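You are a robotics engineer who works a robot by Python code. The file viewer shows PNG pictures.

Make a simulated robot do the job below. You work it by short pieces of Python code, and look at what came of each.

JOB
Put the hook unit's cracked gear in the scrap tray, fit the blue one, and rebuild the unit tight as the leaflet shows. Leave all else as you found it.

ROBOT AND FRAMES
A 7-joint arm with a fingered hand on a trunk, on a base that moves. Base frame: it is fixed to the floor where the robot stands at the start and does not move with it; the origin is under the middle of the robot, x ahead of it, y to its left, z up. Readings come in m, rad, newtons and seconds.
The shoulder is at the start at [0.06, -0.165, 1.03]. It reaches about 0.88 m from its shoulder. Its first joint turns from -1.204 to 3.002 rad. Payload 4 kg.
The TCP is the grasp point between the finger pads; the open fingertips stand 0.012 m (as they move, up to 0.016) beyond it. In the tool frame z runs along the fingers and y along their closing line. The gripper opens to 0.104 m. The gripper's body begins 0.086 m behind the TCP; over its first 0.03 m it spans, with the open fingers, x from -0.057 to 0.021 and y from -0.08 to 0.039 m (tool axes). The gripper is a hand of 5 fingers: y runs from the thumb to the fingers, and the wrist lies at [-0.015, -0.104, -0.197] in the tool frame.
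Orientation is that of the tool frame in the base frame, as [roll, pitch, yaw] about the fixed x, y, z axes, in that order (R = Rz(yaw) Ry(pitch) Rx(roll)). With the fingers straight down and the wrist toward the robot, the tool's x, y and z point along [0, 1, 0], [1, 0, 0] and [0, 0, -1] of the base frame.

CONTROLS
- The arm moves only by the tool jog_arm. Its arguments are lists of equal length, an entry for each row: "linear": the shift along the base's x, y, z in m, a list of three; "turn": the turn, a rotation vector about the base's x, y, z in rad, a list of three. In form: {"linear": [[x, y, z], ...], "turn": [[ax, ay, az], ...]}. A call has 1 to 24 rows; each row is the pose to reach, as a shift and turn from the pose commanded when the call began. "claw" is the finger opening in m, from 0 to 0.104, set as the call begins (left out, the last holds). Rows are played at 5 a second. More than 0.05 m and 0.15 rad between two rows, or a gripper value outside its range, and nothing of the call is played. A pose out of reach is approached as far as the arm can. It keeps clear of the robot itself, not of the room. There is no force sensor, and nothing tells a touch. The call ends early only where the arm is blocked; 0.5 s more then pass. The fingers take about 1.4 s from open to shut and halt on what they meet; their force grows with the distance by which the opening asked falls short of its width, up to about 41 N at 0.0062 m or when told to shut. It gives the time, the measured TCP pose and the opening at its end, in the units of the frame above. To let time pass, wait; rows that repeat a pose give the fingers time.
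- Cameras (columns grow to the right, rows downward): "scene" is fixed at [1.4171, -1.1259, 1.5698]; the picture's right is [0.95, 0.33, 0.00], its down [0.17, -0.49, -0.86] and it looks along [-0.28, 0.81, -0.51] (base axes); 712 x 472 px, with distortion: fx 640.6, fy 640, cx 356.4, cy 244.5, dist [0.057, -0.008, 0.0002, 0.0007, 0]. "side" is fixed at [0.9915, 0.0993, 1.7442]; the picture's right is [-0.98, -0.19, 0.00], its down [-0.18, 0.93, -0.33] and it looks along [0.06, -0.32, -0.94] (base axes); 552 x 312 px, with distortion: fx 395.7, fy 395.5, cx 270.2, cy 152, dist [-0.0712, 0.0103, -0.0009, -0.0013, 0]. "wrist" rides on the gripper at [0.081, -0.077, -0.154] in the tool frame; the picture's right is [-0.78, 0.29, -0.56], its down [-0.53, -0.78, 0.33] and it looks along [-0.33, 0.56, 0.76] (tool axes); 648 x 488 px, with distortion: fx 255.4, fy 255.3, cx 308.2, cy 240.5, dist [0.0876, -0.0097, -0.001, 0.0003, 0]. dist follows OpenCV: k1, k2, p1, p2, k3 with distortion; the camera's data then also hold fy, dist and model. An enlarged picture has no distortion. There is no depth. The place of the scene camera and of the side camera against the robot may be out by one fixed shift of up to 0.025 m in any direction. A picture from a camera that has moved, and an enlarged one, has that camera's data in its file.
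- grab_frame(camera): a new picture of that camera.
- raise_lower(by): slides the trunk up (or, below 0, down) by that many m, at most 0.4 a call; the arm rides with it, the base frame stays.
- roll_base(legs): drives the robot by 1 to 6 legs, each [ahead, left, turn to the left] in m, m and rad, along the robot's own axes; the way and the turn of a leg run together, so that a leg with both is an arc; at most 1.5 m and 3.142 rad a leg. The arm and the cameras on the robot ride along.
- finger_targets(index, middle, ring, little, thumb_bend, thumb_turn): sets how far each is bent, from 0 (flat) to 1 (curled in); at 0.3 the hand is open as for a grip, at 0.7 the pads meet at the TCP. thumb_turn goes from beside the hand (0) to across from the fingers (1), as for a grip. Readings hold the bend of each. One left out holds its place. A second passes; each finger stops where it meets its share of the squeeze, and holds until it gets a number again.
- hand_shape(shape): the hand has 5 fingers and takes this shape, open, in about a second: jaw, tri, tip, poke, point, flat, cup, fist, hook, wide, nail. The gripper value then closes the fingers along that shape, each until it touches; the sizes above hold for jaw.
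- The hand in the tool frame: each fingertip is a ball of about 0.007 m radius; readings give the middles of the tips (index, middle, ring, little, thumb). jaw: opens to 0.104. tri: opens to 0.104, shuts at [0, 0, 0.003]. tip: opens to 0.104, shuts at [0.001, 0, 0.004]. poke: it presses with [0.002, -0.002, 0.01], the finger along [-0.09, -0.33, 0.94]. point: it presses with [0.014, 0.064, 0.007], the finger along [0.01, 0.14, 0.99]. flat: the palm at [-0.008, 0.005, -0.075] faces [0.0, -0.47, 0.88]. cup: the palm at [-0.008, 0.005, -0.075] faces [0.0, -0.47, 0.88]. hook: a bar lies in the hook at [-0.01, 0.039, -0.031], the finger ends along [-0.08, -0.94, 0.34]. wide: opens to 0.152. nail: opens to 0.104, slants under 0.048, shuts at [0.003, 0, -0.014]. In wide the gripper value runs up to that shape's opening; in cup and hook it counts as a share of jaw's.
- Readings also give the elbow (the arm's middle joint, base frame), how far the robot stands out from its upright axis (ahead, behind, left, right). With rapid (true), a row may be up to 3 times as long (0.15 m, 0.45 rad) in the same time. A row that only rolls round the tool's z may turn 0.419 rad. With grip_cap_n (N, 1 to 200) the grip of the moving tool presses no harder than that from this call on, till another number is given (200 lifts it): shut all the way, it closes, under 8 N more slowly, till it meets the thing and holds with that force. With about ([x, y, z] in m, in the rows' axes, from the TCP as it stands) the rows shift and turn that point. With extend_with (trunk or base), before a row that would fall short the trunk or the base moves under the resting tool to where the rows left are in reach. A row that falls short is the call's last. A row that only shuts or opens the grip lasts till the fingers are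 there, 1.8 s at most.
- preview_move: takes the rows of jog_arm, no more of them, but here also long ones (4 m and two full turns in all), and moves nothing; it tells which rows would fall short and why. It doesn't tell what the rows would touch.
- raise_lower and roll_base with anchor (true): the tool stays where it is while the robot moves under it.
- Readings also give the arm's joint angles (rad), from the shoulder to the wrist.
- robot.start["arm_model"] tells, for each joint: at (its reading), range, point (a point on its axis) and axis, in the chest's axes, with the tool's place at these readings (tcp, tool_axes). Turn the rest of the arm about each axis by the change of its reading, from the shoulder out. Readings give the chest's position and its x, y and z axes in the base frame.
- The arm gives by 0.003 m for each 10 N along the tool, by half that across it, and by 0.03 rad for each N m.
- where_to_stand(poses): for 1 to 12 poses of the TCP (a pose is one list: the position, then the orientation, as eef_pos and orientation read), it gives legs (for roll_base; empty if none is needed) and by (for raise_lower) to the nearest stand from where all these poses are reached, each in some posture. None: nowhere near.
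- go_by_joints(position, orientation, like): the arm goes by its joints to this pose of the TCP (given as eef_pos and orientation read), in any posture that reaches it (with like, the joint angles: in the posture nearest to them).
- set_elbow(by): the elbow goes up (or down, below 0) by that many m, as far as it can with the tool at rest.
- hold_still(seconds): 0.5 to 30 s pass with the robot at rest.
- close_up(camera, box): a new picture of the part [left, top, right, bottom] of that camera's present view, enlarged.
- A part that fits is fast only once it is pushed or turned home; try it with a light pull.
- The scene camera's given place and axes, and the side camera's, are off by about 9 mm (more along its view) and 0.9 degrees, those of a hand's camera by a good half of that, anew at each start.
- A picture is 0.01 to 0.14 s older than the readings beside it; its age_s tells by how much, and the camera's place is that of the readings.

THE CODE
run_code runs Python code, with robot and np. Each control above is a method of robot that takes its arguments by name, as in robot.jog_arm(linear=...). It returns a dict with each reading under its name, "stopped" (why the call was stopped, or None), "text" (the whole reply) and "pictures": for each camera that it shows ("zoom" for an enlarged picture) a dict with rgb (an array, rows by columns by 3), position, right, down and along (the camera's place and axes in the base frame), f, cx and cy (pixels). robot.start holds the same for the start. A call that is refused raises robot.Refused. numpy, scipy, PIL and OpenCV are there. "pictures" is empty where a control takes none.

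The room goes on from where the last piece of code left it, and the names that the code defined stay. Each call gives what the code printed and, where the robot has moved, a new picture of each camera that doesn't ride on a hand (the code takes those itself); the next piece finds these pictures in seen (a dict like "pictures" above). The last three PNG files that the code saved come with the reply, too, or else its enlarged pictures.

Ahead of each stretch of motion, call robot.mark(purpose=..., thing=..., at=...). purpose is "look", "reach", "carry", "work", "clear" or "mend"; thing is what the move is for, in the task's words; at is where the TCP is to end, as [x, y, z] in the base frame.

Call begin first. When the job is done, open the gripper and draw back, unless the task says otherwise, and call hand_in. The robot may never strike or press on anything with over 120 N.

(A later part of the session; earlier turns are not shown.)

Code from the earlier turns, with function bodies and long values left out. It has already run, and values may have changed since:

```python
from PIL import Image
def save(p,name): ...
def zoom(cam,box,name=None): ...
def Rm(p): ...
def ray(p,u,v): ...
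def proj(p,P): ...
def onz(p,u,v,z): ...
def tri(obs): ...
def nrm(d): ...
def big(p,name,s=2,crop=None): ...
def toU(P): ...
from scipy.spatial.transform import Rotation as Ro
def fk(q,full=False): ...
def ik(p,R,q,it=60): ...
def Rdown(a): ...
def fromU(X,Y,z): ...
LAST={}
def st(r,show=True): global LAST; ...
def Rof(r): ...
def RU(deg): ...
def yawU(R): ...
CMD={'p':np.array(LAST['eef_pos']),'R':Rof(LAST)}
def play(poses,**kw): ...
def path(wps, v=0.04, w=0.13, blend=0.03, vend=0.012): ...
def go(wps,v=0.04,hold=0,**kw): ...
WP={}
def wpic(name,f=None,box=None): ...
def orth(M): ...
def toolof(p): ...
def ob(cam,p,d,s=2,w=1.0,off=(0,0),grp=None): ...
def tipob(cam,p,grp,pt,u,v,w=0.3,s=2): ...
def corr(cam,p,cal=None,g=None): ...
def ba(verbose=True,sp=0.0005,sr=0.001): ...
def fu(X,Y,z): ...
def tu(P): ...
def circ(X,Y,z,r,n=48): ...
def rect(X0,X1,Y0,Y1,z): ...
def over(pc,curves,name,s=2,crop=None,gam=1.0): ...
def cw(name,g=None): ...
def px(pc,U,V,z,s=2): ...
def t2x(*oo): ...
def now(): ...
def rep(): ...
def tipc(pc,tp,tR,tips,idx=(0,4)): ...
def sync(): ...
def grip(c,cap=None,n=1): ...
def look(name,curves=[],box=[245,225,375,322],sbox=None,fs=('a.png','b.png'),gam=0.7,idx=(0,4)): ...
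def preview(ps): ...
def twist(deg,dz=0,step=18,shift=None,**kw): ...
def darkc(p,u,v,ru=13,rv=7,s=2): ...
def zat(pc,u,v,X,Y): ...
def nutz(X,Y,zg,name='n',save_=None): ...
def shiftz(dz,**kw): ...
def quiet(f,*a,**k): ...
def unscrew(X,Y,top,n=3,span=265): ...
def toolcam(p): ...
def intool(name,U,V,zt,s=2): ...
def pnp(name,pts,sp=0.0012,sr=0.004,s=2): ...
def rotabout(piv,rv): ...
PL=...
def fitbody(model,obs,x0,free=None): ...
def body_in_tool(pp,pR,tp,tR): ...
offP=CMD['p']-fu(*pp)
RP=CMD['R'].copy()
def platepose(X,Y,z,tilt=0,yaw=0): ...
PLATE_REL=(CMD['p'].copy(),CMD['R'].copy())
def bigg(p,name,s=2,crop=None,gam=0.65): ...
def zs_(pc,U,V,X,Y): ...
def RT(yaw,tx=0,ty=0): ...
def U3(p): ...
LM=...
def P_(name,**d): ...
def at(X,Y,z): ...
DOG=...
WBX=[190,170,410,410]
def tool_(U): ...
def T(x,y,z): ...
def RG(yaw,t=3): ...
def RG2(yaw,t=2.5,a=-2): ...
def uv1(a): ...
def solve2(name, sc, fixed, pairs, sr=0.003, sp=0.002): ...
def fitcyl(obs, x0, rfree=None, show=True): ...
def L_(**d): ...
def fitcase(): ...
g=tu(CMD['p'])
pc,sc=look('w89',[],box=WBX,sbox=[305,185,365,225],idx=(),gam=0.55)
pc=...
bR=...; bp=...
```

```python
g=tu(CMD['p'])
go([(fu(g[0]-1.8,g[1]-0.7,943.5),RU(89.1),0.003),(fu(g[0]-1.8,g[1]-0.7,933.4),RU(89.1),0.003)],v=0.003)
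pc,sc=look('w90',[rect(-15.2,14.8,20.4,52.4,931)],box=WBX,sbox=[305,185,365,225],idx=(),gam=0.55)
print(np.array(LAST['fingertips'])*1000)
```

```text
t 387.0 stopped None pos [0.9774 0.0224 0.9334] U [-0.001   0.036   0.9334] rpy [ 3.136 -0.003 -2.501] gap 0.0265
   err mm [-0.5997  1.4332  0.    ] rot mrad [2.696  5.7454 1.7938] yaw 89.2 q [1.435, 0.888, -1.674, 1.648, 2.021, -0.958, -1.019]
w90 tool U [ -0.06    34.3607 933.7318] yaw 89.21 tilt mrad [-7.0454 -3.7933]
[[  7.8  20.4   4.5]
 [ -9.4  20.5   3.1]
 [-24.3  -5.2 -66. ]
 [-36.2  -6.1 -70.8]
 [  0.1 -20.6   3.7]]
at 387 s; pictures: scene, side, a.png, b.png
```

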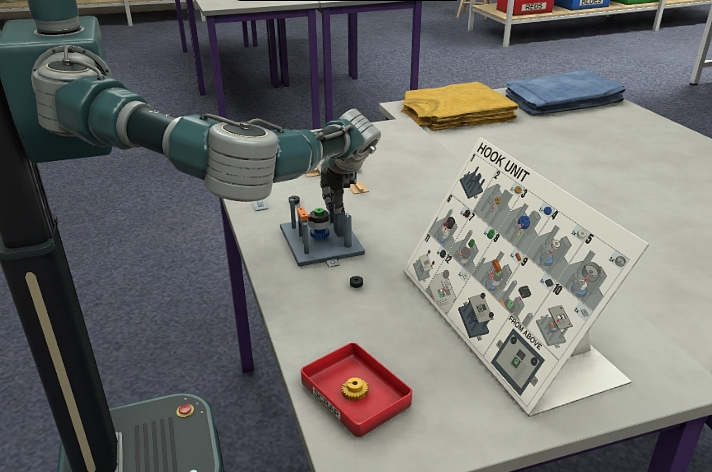

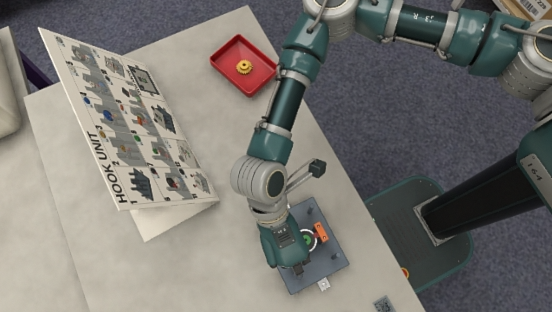

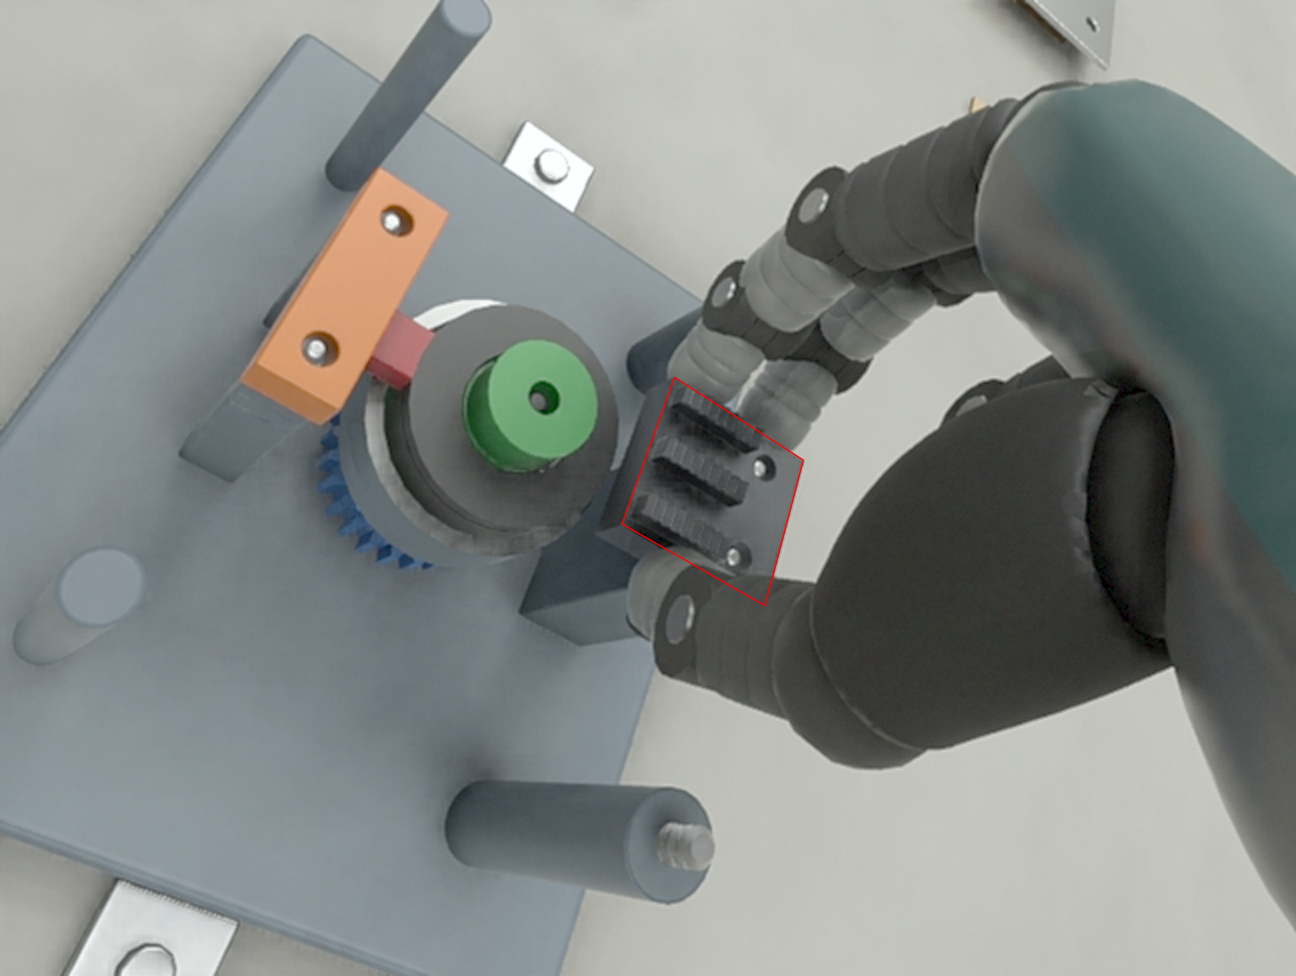

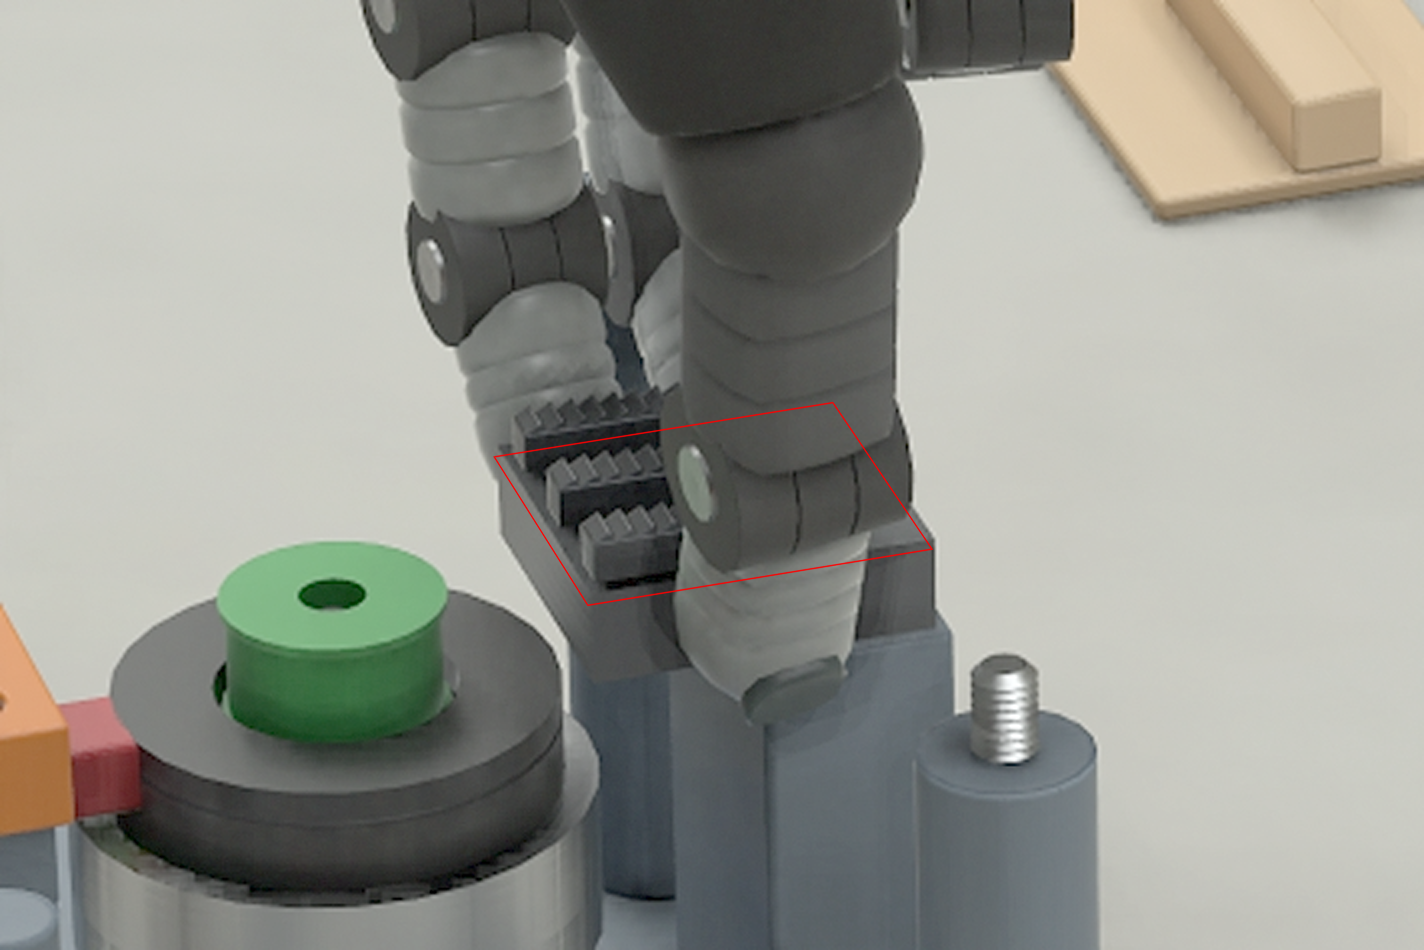

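```python
g=tu(CMD['p'])
play([(fu(g[0],g[1]+0.7,g[2]-0.3),CMD['R'])])
robot.mark(purpose='clear',thing='feed dog',at=[float(a) for a in fu(0,37,972)])
grip(0.042)
g=tu(CMD['p'])
go([(fu(g[0],g[1],972),RU(89),0.02)],v=0.02)
pc,sc=look('w91',[rect(-15.2,14.8,20.9,52.9,931.7)],box=WBX,sbox=[305,185,365,225],idx=(),gam=0.55)
```

```text
t 387.3 stopped None pos [0.9774 0.0224 0.9334] U [-0.001   0.036   0.9334] rpy [ 3.136 -0.003 -2.501] gap 0.0265
   err mm [-1.1551  1.0071  0.3   ] rot mrad [2.696  5.7454 1.7938] yaw 89.2 q [1.435, 0.888, -1.674, 1.648, 2.019, -0.958, -1.019]
t 389.1 stopped None pos [0.9776 0.0229 0.9329] U [-0.0013  0.0365  0.9329] rpy [ 3.136 -0.003 -2.501] gap 0.0413
   err mm [-0.9551  1.5071 -0.2   ] rot mrad [2.696  5.7454 1.7938] yaw 89.2 q [1.433, 0.887, -1.674, 1.646, 2.021, -0.956, -1.021]
   tips [  9.6  27.2   4.   -9.3  27.8   4.3 -25.6  -7.  -56.1 -36.1  -8.7 -62.7  -0.3 -28.8   2.9]
t 390.1 stopped None pos [0.9781 0.0214 0.9726] U [0.0002 0.0359 0.9726] rpy [ 3.14   0.006 -2.509] gap 0.0413
   err mm [-0.4551  0.0071  0.6   ] rot mrad [ 4.8406 -3.8866 -4.4477] yaw 88.7 q [1.492, 0.908, -1.637, 1.686, 2.021, -1.012, -0.955]
w91 tool U [ -1.4793  34.4207 972.588 ] yaw 88.81 tilt mrad [-5.492   5.6535]
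at 390 s; pictures: scene, side, a.png, b.png
```

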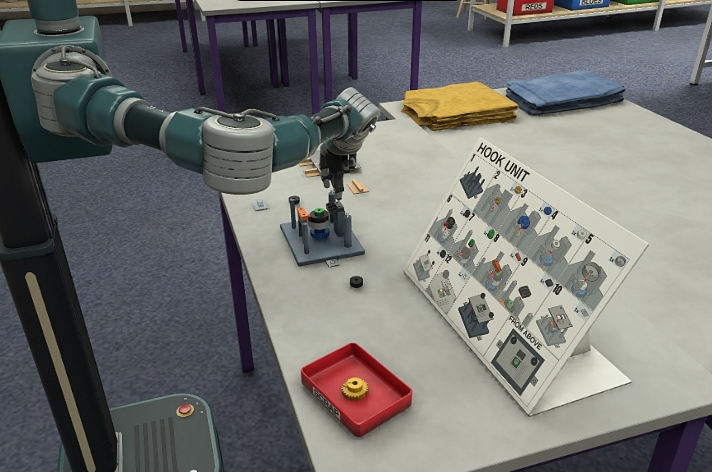

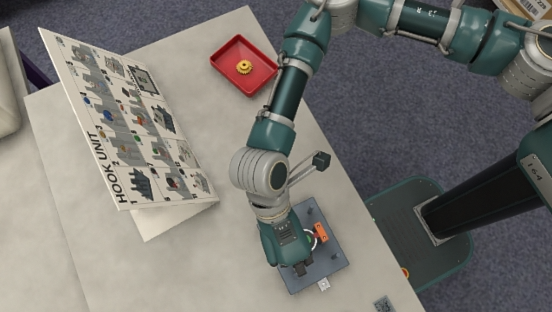

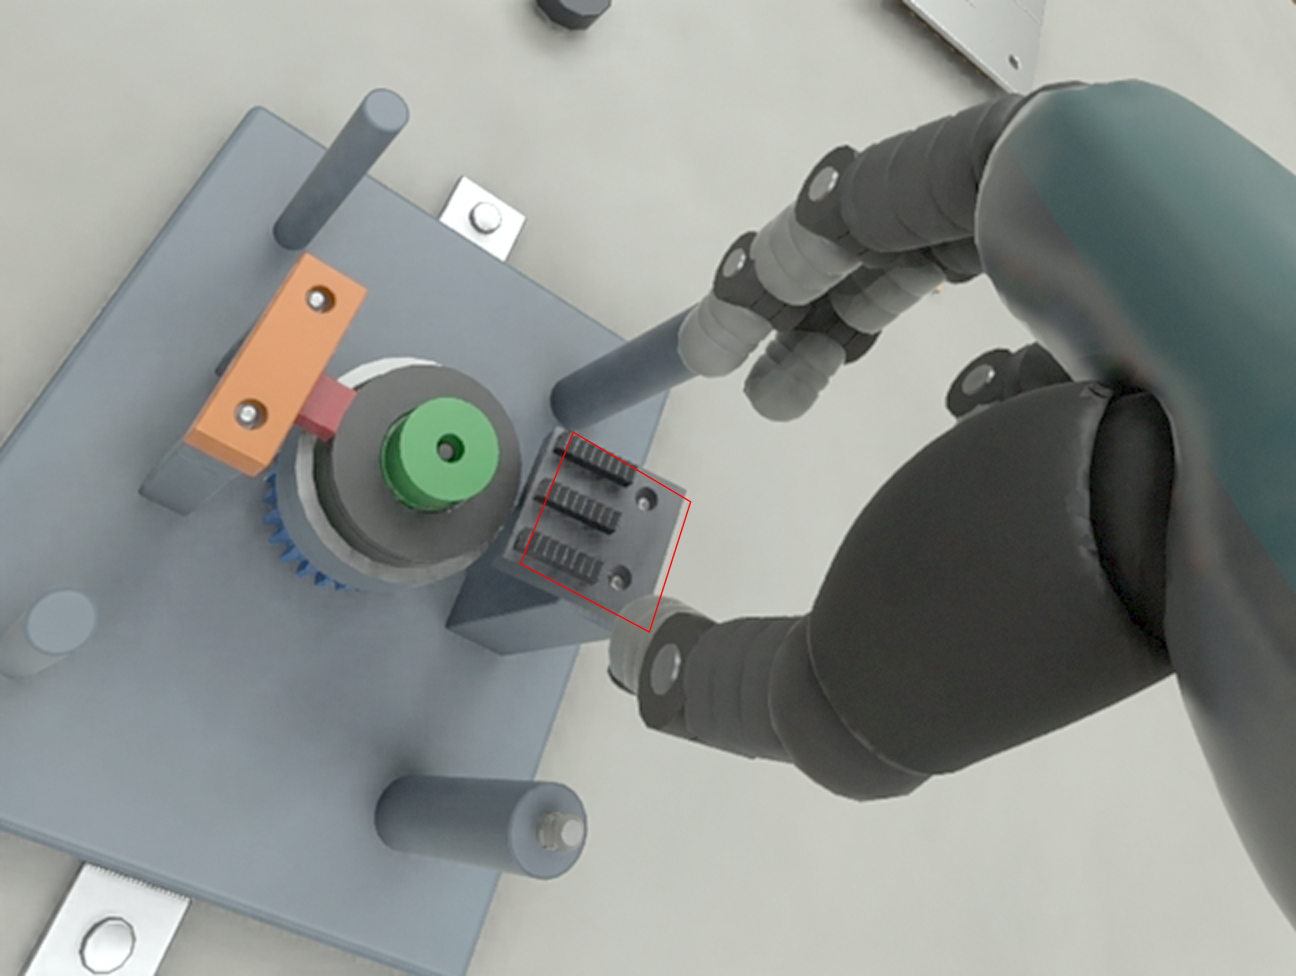

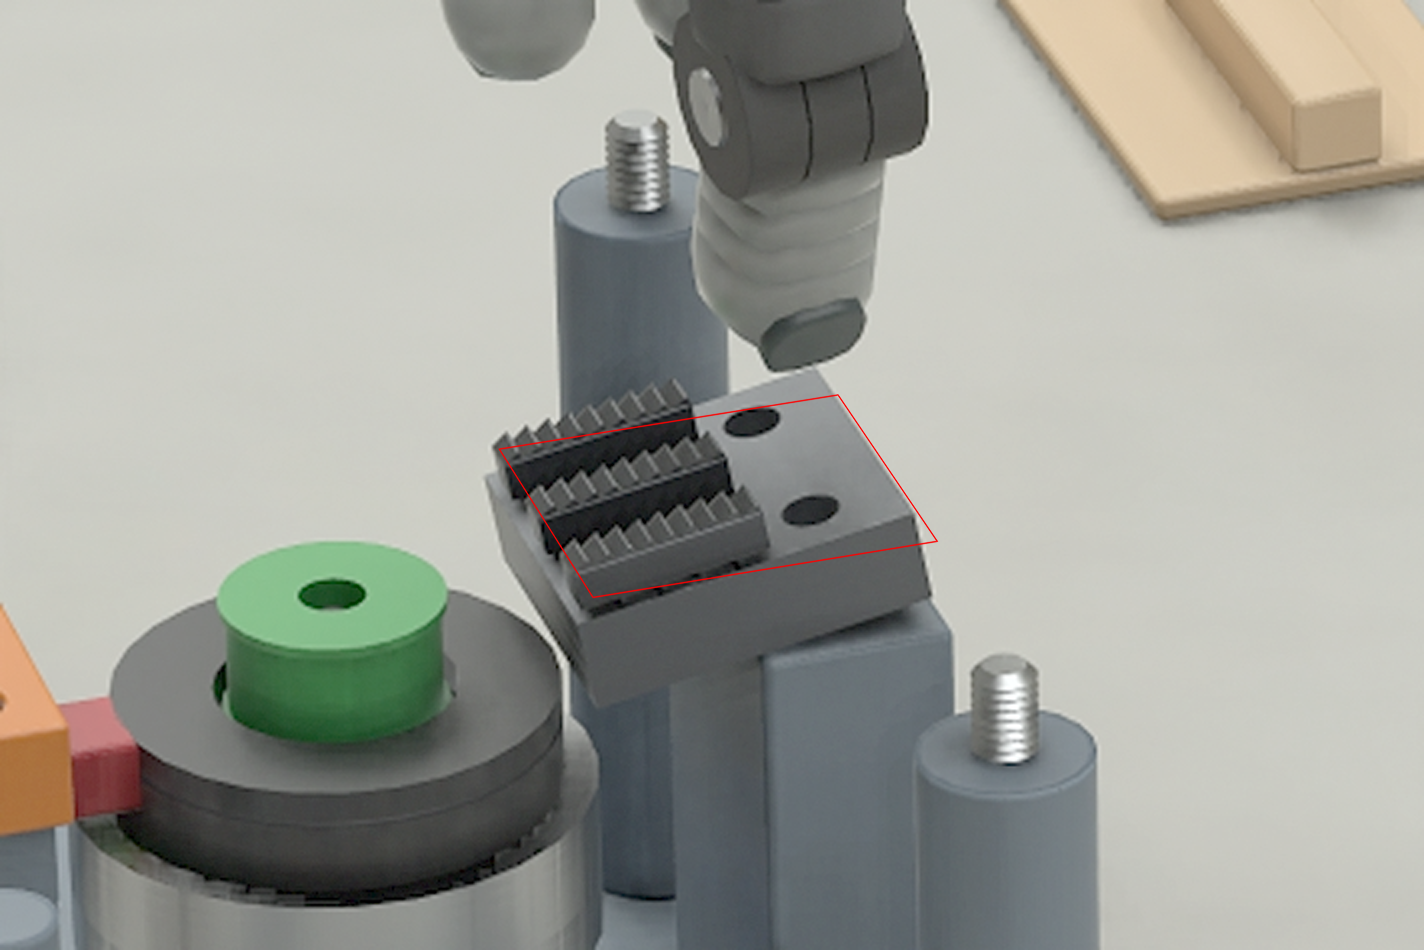

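```python
def pair(a,b,f):
    A=WP[a]['rgb'];B_=WP[b]['rgb'];h=min(A.shape[0],B_.shape[0])
    im=np.hstack([A[:h],B_[:h]]);Image.fromarray((255*(im/255.)**0.7).astype(np.uint8)).save(f)
pair('w27','w27s','a.png');pair('w29','w29s','b.png');pair('w30','w30s','c.png')
for k in ['w19','w20','w21','w23','w24','w25','w26','w27','w28','w29','w30','w31']:
    print(k,np.round(tu(toolof(WP[k])[0]),1),np.round(WP[k]['tips']*1000,1).tolist())
print(PL,offP,RP,PLATE_REL)
print(LAST['text'])
```

```text
w19 [ -2.9   3.2 953. ] [[6.1, 67.4, -2.8], [-10.8, 69.8, -2.9], [-26.4, 71.6, -6.5], [-42.3, 68.0, -27.2], [0.1, -69.1, -5.1]]
w20 [  2.5   2.8 936. ] [[6.2, 61.7, 2.0], [-11.0, 60.7, 2.6], [-26.7, 60.3, -0.9], [-43.1, 56.2, -18.8], [-0.3, -61.3, -0.4]]
w21 [  0.8  -2.5 948.5] [[5.0, 46.1, 5.9], [-10.3, 54.7, 3.3], [-26.7, 55.0, 1.4], [-43.1, 56.2, -18.8], [-0.2, -53.6, 1.6]]
w23 [  0.    4.3 931.1] [[6.0, 62.2, 1.2], [-11.1, 59.5, 2.6], [-28.3, 60.5, -0.9], [-43.0, 53.9, -18.6], [-0.3, -60.8, -0.4]]
w24 [  1.4   4.3 934.8] [[5.5, 62.0, 1.0], [-11.1, 59.5, 2.6], [-27.8, 60.6, -1.0], [-43.0, 53.9, -18.6], [-0.3, -60.8, -0.4]]
w25 [  1.1   5.3 942.1] [[7.5, 61.5, 1.7], [-11.1, 59.5, 2.6], [-27.8, 60.6, -1.0], [-43.0, 53.9, -18.6], [-0.9, -61.6, -0.1]]
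w26 [  0.4   4.4 934.1] [[5.3, 62.0, 2.2], [-11.1, 59.5, 2.6], [-28.5, 60.1, -0.5], [-43.0, 53.9, -18.6], [-0.9, -61.6, -0.1]]
w27 [ -8.4   1.4 929.2] [[5.5, 71.8, -4.8], [-11.1, 54.0, 2.5], [-28.3, 54.5, -1.5], [-43.1, 67.9, -27.0], [-10.5, -61.9, -1.6]]
w28 [ -8.9   1.6 943.8] [[5.5, 71.8, -4.8], [-11.1, 54.0, 2.5], [-29.5, 53.5, -0.5], [-43.1, 67.9, -27.0], [-10.9, -61.3, -1.8]]
w29 [ -9.3   3.3 949.5] [[5.5, 71.8, -4.8], [-11.1, 54.0, 2.5], [-29.5, 53.5, -0.5], [-43.1, 67.9, -27.0], [-10.9, -61.3, -1.8]]
w30 [-391.1  138.5  870.6] [[5.5, 71.8, -4.8], [-11.1, 54.0, 2.5], [-29.5, 53.5, -0.5], [-43.1, 67.9, -27.0], [-11.7, -61.1, -0.5]]
w31 [-391.4  138.8  860.6] [[5.5, 71.8, -4.8], [-10.8, 72.6, -0.1], [-29.5, 71.1, -5.1], [-44.2, 68.1, -27.1], [-11.1, -59.5, -2.0]]
{'FL': (-72.8, -51.5, 0), 'FR': (72.8, -51.5, 0), 'BL': (-72.8, 59.8, 0), 'BR': (72.8, 59.8, 0), 'hL': (-56, 46.2, 0), 'hR': (56, 46.2, 0), 'sLb': (-16.2, 59.8, 0), 'sRb': (16.2, 59.8, 0), 'sLf': (-16.2, -51.5, 0), 'sRf': (16.2, -51.5, 0)} [-0.0033  0.0064 -0.009 ] [[-0.7033  0.6917 -0.1643]
 [ 0.6956  0.7172  0.0417]
 [ 0.1467 -0.085  -0.9855]] (array([0.8223, 0.3938, 0.8619]), array([[-0.7136,  0.6946, -0.0917],
       [ 0.6877,  0.7194,  0.0974],
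       [ 0.1336,  0.0064, -0.991 ]]))
time: 390.1
eef_pos: [0.9781, 0.0214, 0.9726]
orientation: [3.14, 0.006, -2.509]
finger_gap: 0.0413
shape: tri
bend: [0.54, 0.54, 0.95, 0.96, 0.54, 1.0]
fingertips: [[0.0096, 0.0272, 0.004], [-0.0093, 0.0278, 0.0043], [-0.0256, -0.007, -0.0561], [-0.0355, -0.0099, -0.0625], [-0.0003, -0.0288, 0.0029]]
joint angles: [1.492, 0.908, -1.637, 1.686, 2.021, -1.012, -0.955]
elbow: [0.9831, -0.3634, 1.2095]
joints allow a turn about the tool's z of: [3.316, -2.443]
trunk travel left (down, up): [-0.728, 0.182]
robot x, y, heading: [0.5042, -0.199, 0.644]
stands out: [0.58, 0.24, 0.24, 0.494]
chest position: [0.5073, -0.2016, 1.2308]
chest axes: [[0.7989, 0.6015, -0.0024], [-0.6015, 0.7989, 0.0029], [0.0037, -0.0008, 1.0]]
at 390 s; pictures: a.png, b.png, c.png
```

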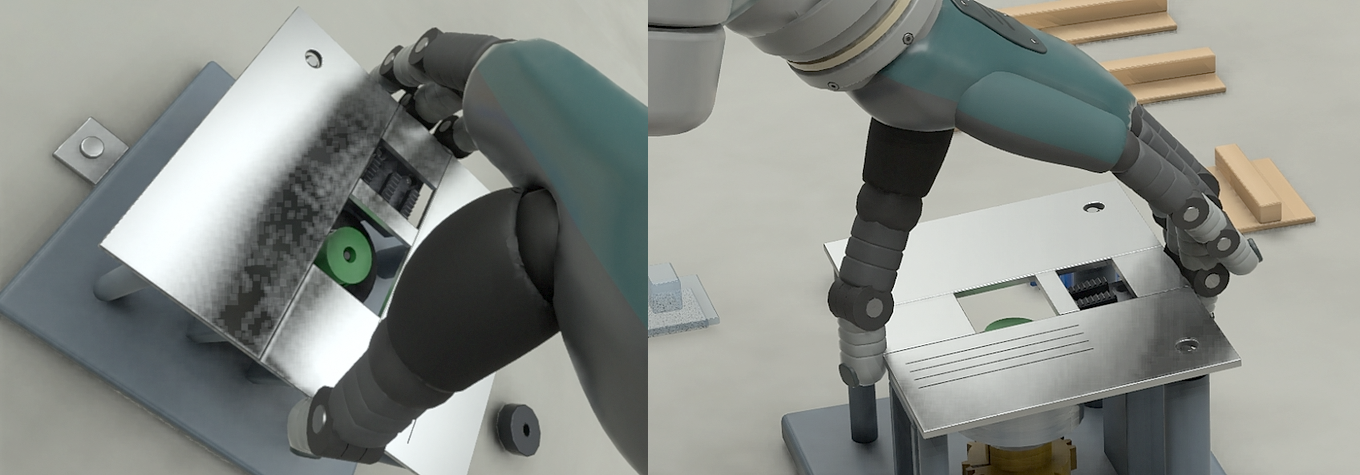

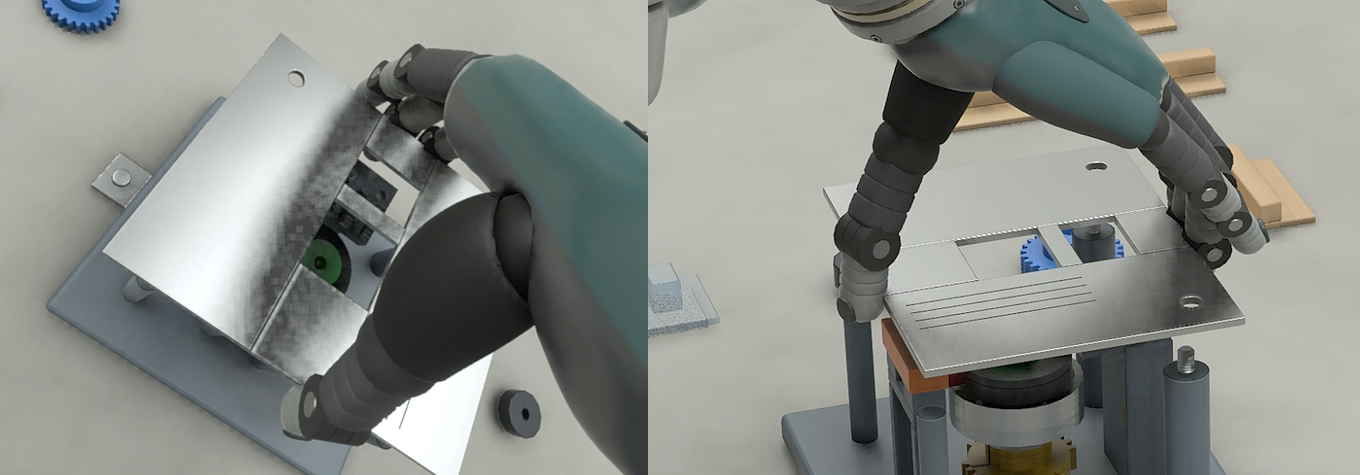

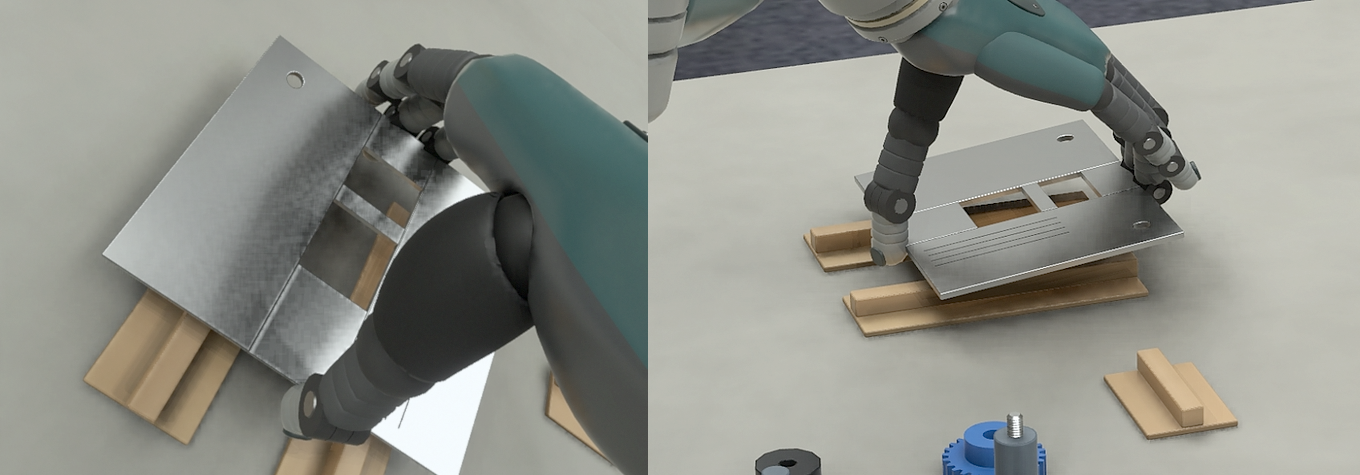

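```python
pair('w23s','w24s','a.png');pair('w25s','w26s','b.png');pair('w20s','w21s','c.png')
```

```text
at 390 s; pictures: a.png, b.png, c.png
```

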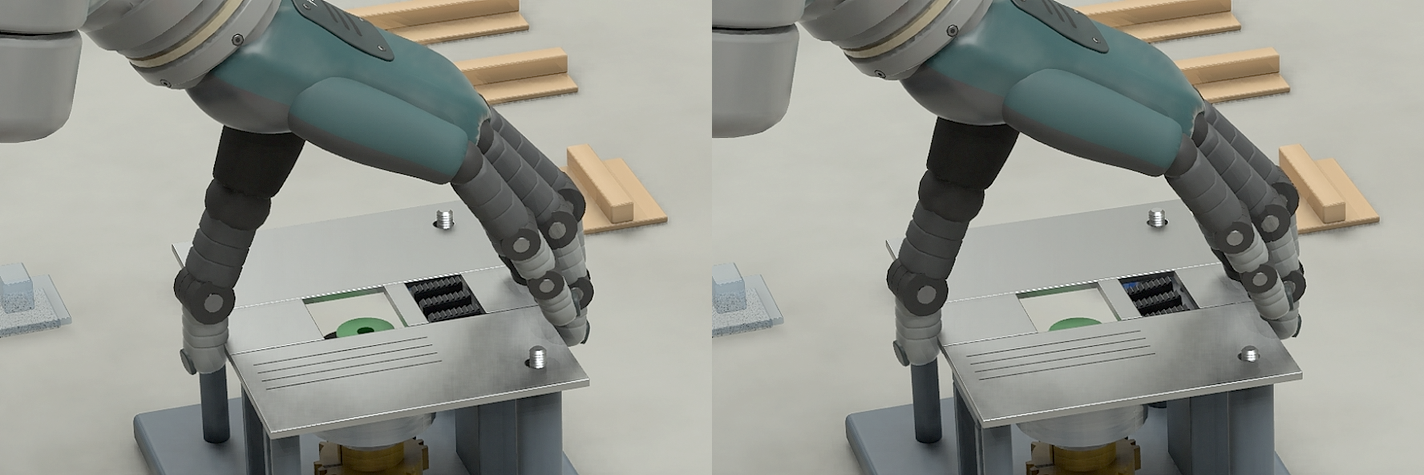

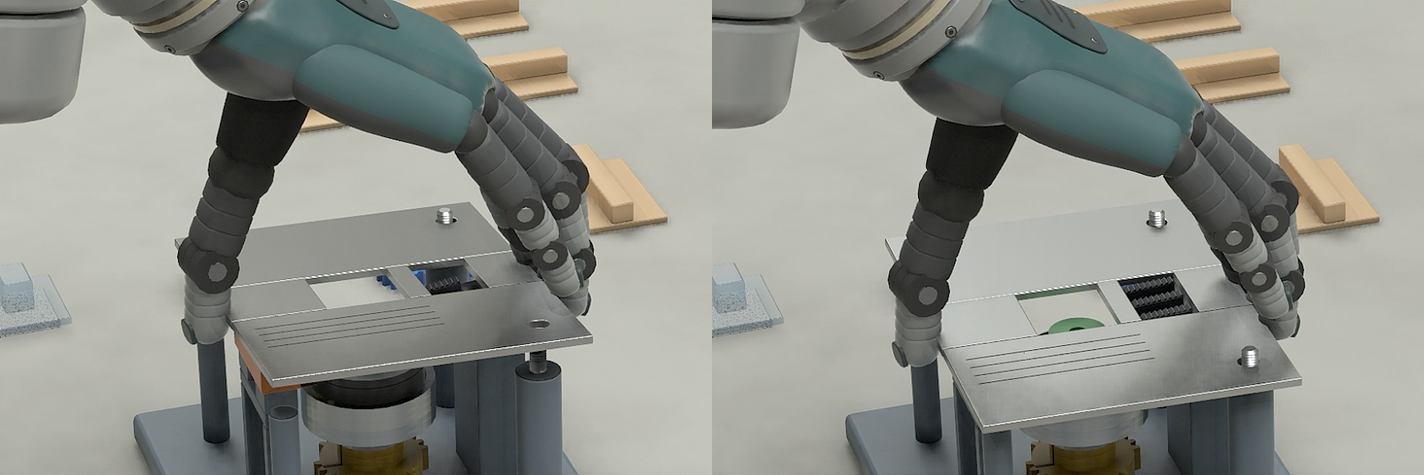

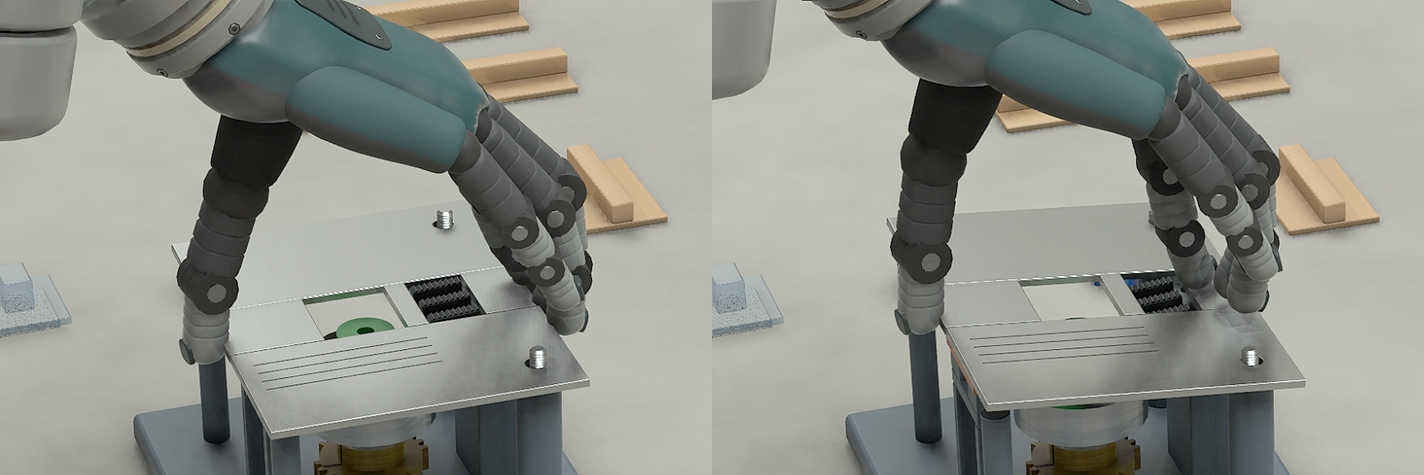

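```python
RPL=RG(0.9,-3.5)
robot.mark(purpose='reach',thing='top plate',at=[float(a) for a in fu(-394.5,144,860)])
preview([(fu(-200,100,965),RG(40,-2)),(fu(-389,142,900),RPL),(fu(-389,142,860),RPL)])
st(robot.hand_shape(shape='wide'))
go([(fu(-40,48,976),RG(80,0)),(fu(-330,130,945),RG(10,-3)),(fu(-389,142,910),RPL),(fu(-389,142,878),RPL,0.015)],v=0.045,claw=0.128)
pc,sc=look('w92',[],box=[130,130,450,371],sbox=[285,130,385,196],idx=(0,1,2,4))
print(np.array(LAST['fingertips'])*1000,LAST['bend'])
```

```text
every row is in reach
fingertips at the last pose, as now bent (base frame): [[0.841, 0.421, 0.856], [0.852, 0.406, 0.854], [0.837, 0.369, 0.913], [0.842, 0.359, 0.919], [0.802, 0.378, 0.856]]
t 391.0 stopped None pos [0.9799 0.0224 0.9715] U [0.0005 0.038  0.9715] rpy [ 3.14   0.004 -2.509] gap 0.1489
t 395.6 stopped None pos [0.8241 0.3945 0.877 ] U [-0.3895  0.1409  0.877 ] rpy [ 3.141 -0.06   2.241] gap 0.1281
   err mm [-1.2    -0.2501 -1.    ] rot mrad [-0.4841 -1.1385 -0.0386] yaw 0.9 q [1.283, -0.372, -1.672, 0.724, 0.761, -1.087, 1.339]
w92 tool U [-389.3912  139.9159  877.9471] yaw 0.96 tilt mrad [-60.3249   0.9154]
[[  6.   70.9  -5.4]
 [-11.4  71.4  -1.8]
 [-26.5  72.   -6.6]
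 [-43.   68.4 -28.3]
 [  0.  -72.   -4.7]] [0.24, 0.23, 0.22, 0.16, 0.0, 1.0]
at 396 s; pictures: scene, side, a.png, b.png
```

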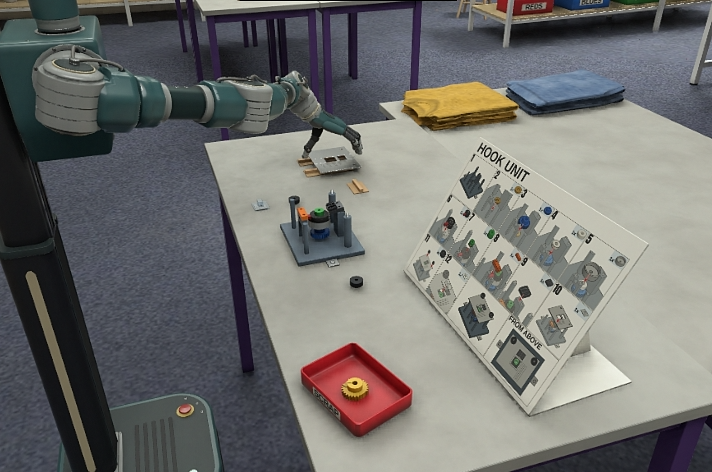

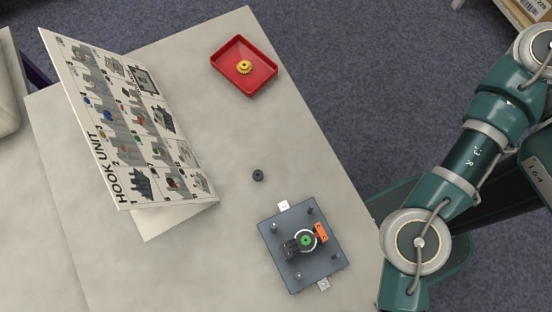

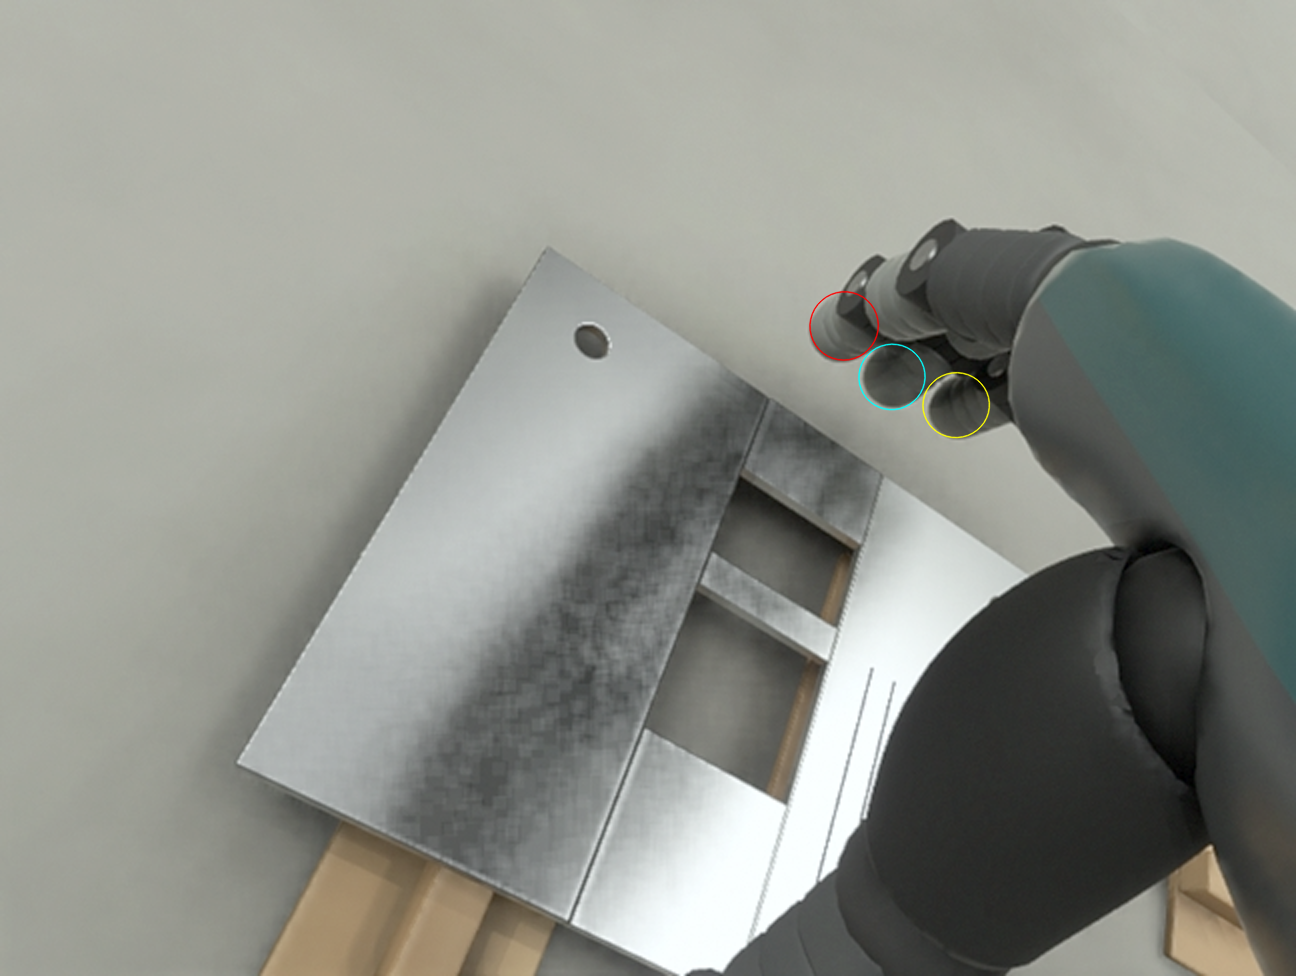

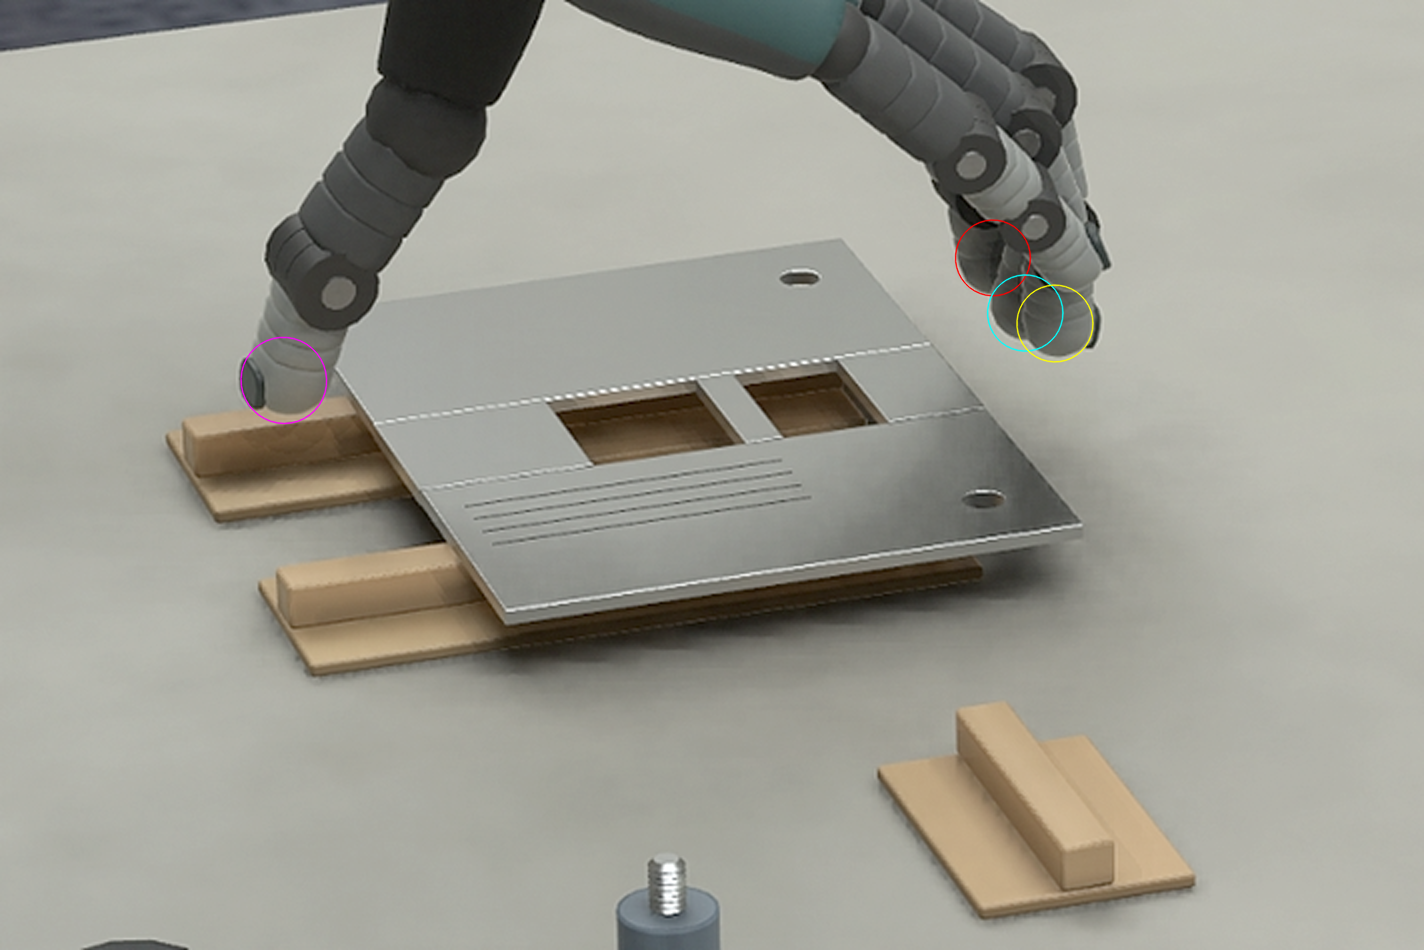

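```python
pS,RS=fitbody(PL,[(sc,dict(BL=(841,238),hL=(800,277),hR=(983,498),BR=(1083,523),FR=(505,612),sLb=(931,343),sRb=(983,408),sLf=(377,423),sRf=(422,490)))],[-386,140,864.5,0,0,0])
ob=dict(FL=(237,763),BL=(547,246),hL=(591,340),sLb=(769,399),sRb=(881,476),sLf=(571,920))
pW,RW=fitbody(PL,[(pc,ob)],[-386,140,864.5,0,0,0])
tp,tR=toolof(WP['w92']);print(body_in_tool(pW,RW,tp,tR))
PLW={k:px(sc,*a,864.5) for k,a in dict(BL=(841,238),hL=(800,277),hR=(983,498),BR=(1083,523),FR=(505,612),sLb=(931,343),sRb=(983,408),sLf=(377,423),sRf=(422,490)).items()}
for k in PLW: print(k,PLW[k])
Rz_=Ro.from_rotvec([0,0,np.radians(0.6)]).as_matrix();o=np.mean([PLW[k]-Rz_@np.array(PL[k]) for k in PLW],0);print('origin',o)
tp,tR,pc=solve2('w92',sc,[(fu(*(o+Rz_@np.array(PL[k]))),a) for k,a in ob.items()],[],sp=0.006)
tips=np.array(LAST['fingertips'])
for i,a in ((0,(990,255)),(2,(1059,320)),(4,(287,376))):
    P=tp+tR@tips[i];print(tu(P),(proj(sc,P)[0]+.5)*2-.5,a)
```

```text
body pos [-386.5526  140.5037  864.5445] rot deg [0.0883 0.0985 0.4773] rms 0.42 max 0.7
body pos [-382.4899  137.4619  866.5528] rot deg [-0.3587  0.1966  0.602 ] rms 0.32 max 0.5
(array([-7.5335, -2.5912, 10.955 ]), array([[-0.9984, -0.0067,  0.0568],
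       [-0.0063,  0.9999,  0.0081],
       [-0.0569,  0.0078, -0.9984]]))
BL [-459.8175  199.7684  864.5   ]
hL [-443.6248  186.217   864.5   ]
hR [-331.278   187.2037  864.5   ]
BR [-314.3618  201.2055  864.5   ]
FR [-312.4662   89.2158  864.5   ]
sLb [-403.8815  200.4744  864.5   ]
sRb [-370.8694  200.2257  864.5   ]
sLf [-402.7515   89.2005  864.5   ]
sRf [-369.8728   89.1395  864.5   ]
origin [-386.6517  140.5331  864.5   ]
w92 tool [-393.6265  142.8682  876.1482] vs cmd [-4.6265  0.8682 -1.8518] yaw 0.94 tilt [-59.5   2.3] res [ 0.2 -0.2  0.4  0.6  0.5  0.7 -0.6 -1.1  0.4 -0.8 -0.8  0.5]
[-400.4545  213.6464  882.1308] [1000.1983  255.7058] (990, 255)
[-367.9631  215.2811  881.3991] [1062.0689  320.9134] (1059, 320)
[-392.1678   70.8673  880.601 ] [293.3736 378.6074] (287, 376)
at 396 s; pictures: none, as the robot has not moved
```

```python
g=tu(CMD['p'])
go([(fu(g[0]-1.1,g[1]+1.5,g[2]-8),RPL),(fu(g[0]-1.1,g[1]+1.5,g[2]-16.5),RPL,0.005)],v=0.008,grip_cap_n=20)
r=st(robot.finger_targets(index=0.37,ring=0.37,thumb_bend=0.40));print(r['bend'],np.array(r['fingertips'])*1000)
pc,sc=look('w93',[],box=[130,130,450,371],sbox=[285,130,385,196],idx=(0,2,4))
```

```text
t 396.7 stopped None pos [0.8247 0.3983 0.8616] U [-0.3922  0.1437  0.8616] rpy [-3.141 -0.06   2.24 ] gap 0.1281
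   err mm [-1.1203  1.7641  0.1   ] rot mrad [-1.2191 -0.2107 -0.9669] yaw 0.8 q [1.25, -0.403, -1.679, 0.648, 0.749, -1.047, 1.321]
t 398.0 stopped None pos [0.8248 0.3982 0.8616] U [-0.392   0.1437  0.8616] rpy [ 3.139 -0.06   2.241] gap 0.109
[0.33, 0.23, 0.32, 0.16, 0.12, 1.0] [[  5.5  58.4   2.4]
 [-11.4  71.4  -1.8]
 [-28.5  58.3  -1.3]
 [-43.   68.4 -28.3]
 [-12.  -63.7  -3.6]]
w93 tool U [-392.0914  142.6917  862.2075] yaw 1.0 tilt mrad [-60.1753   2.7655]
at 398 s; pictures: scene, side, a.png, b.png
```

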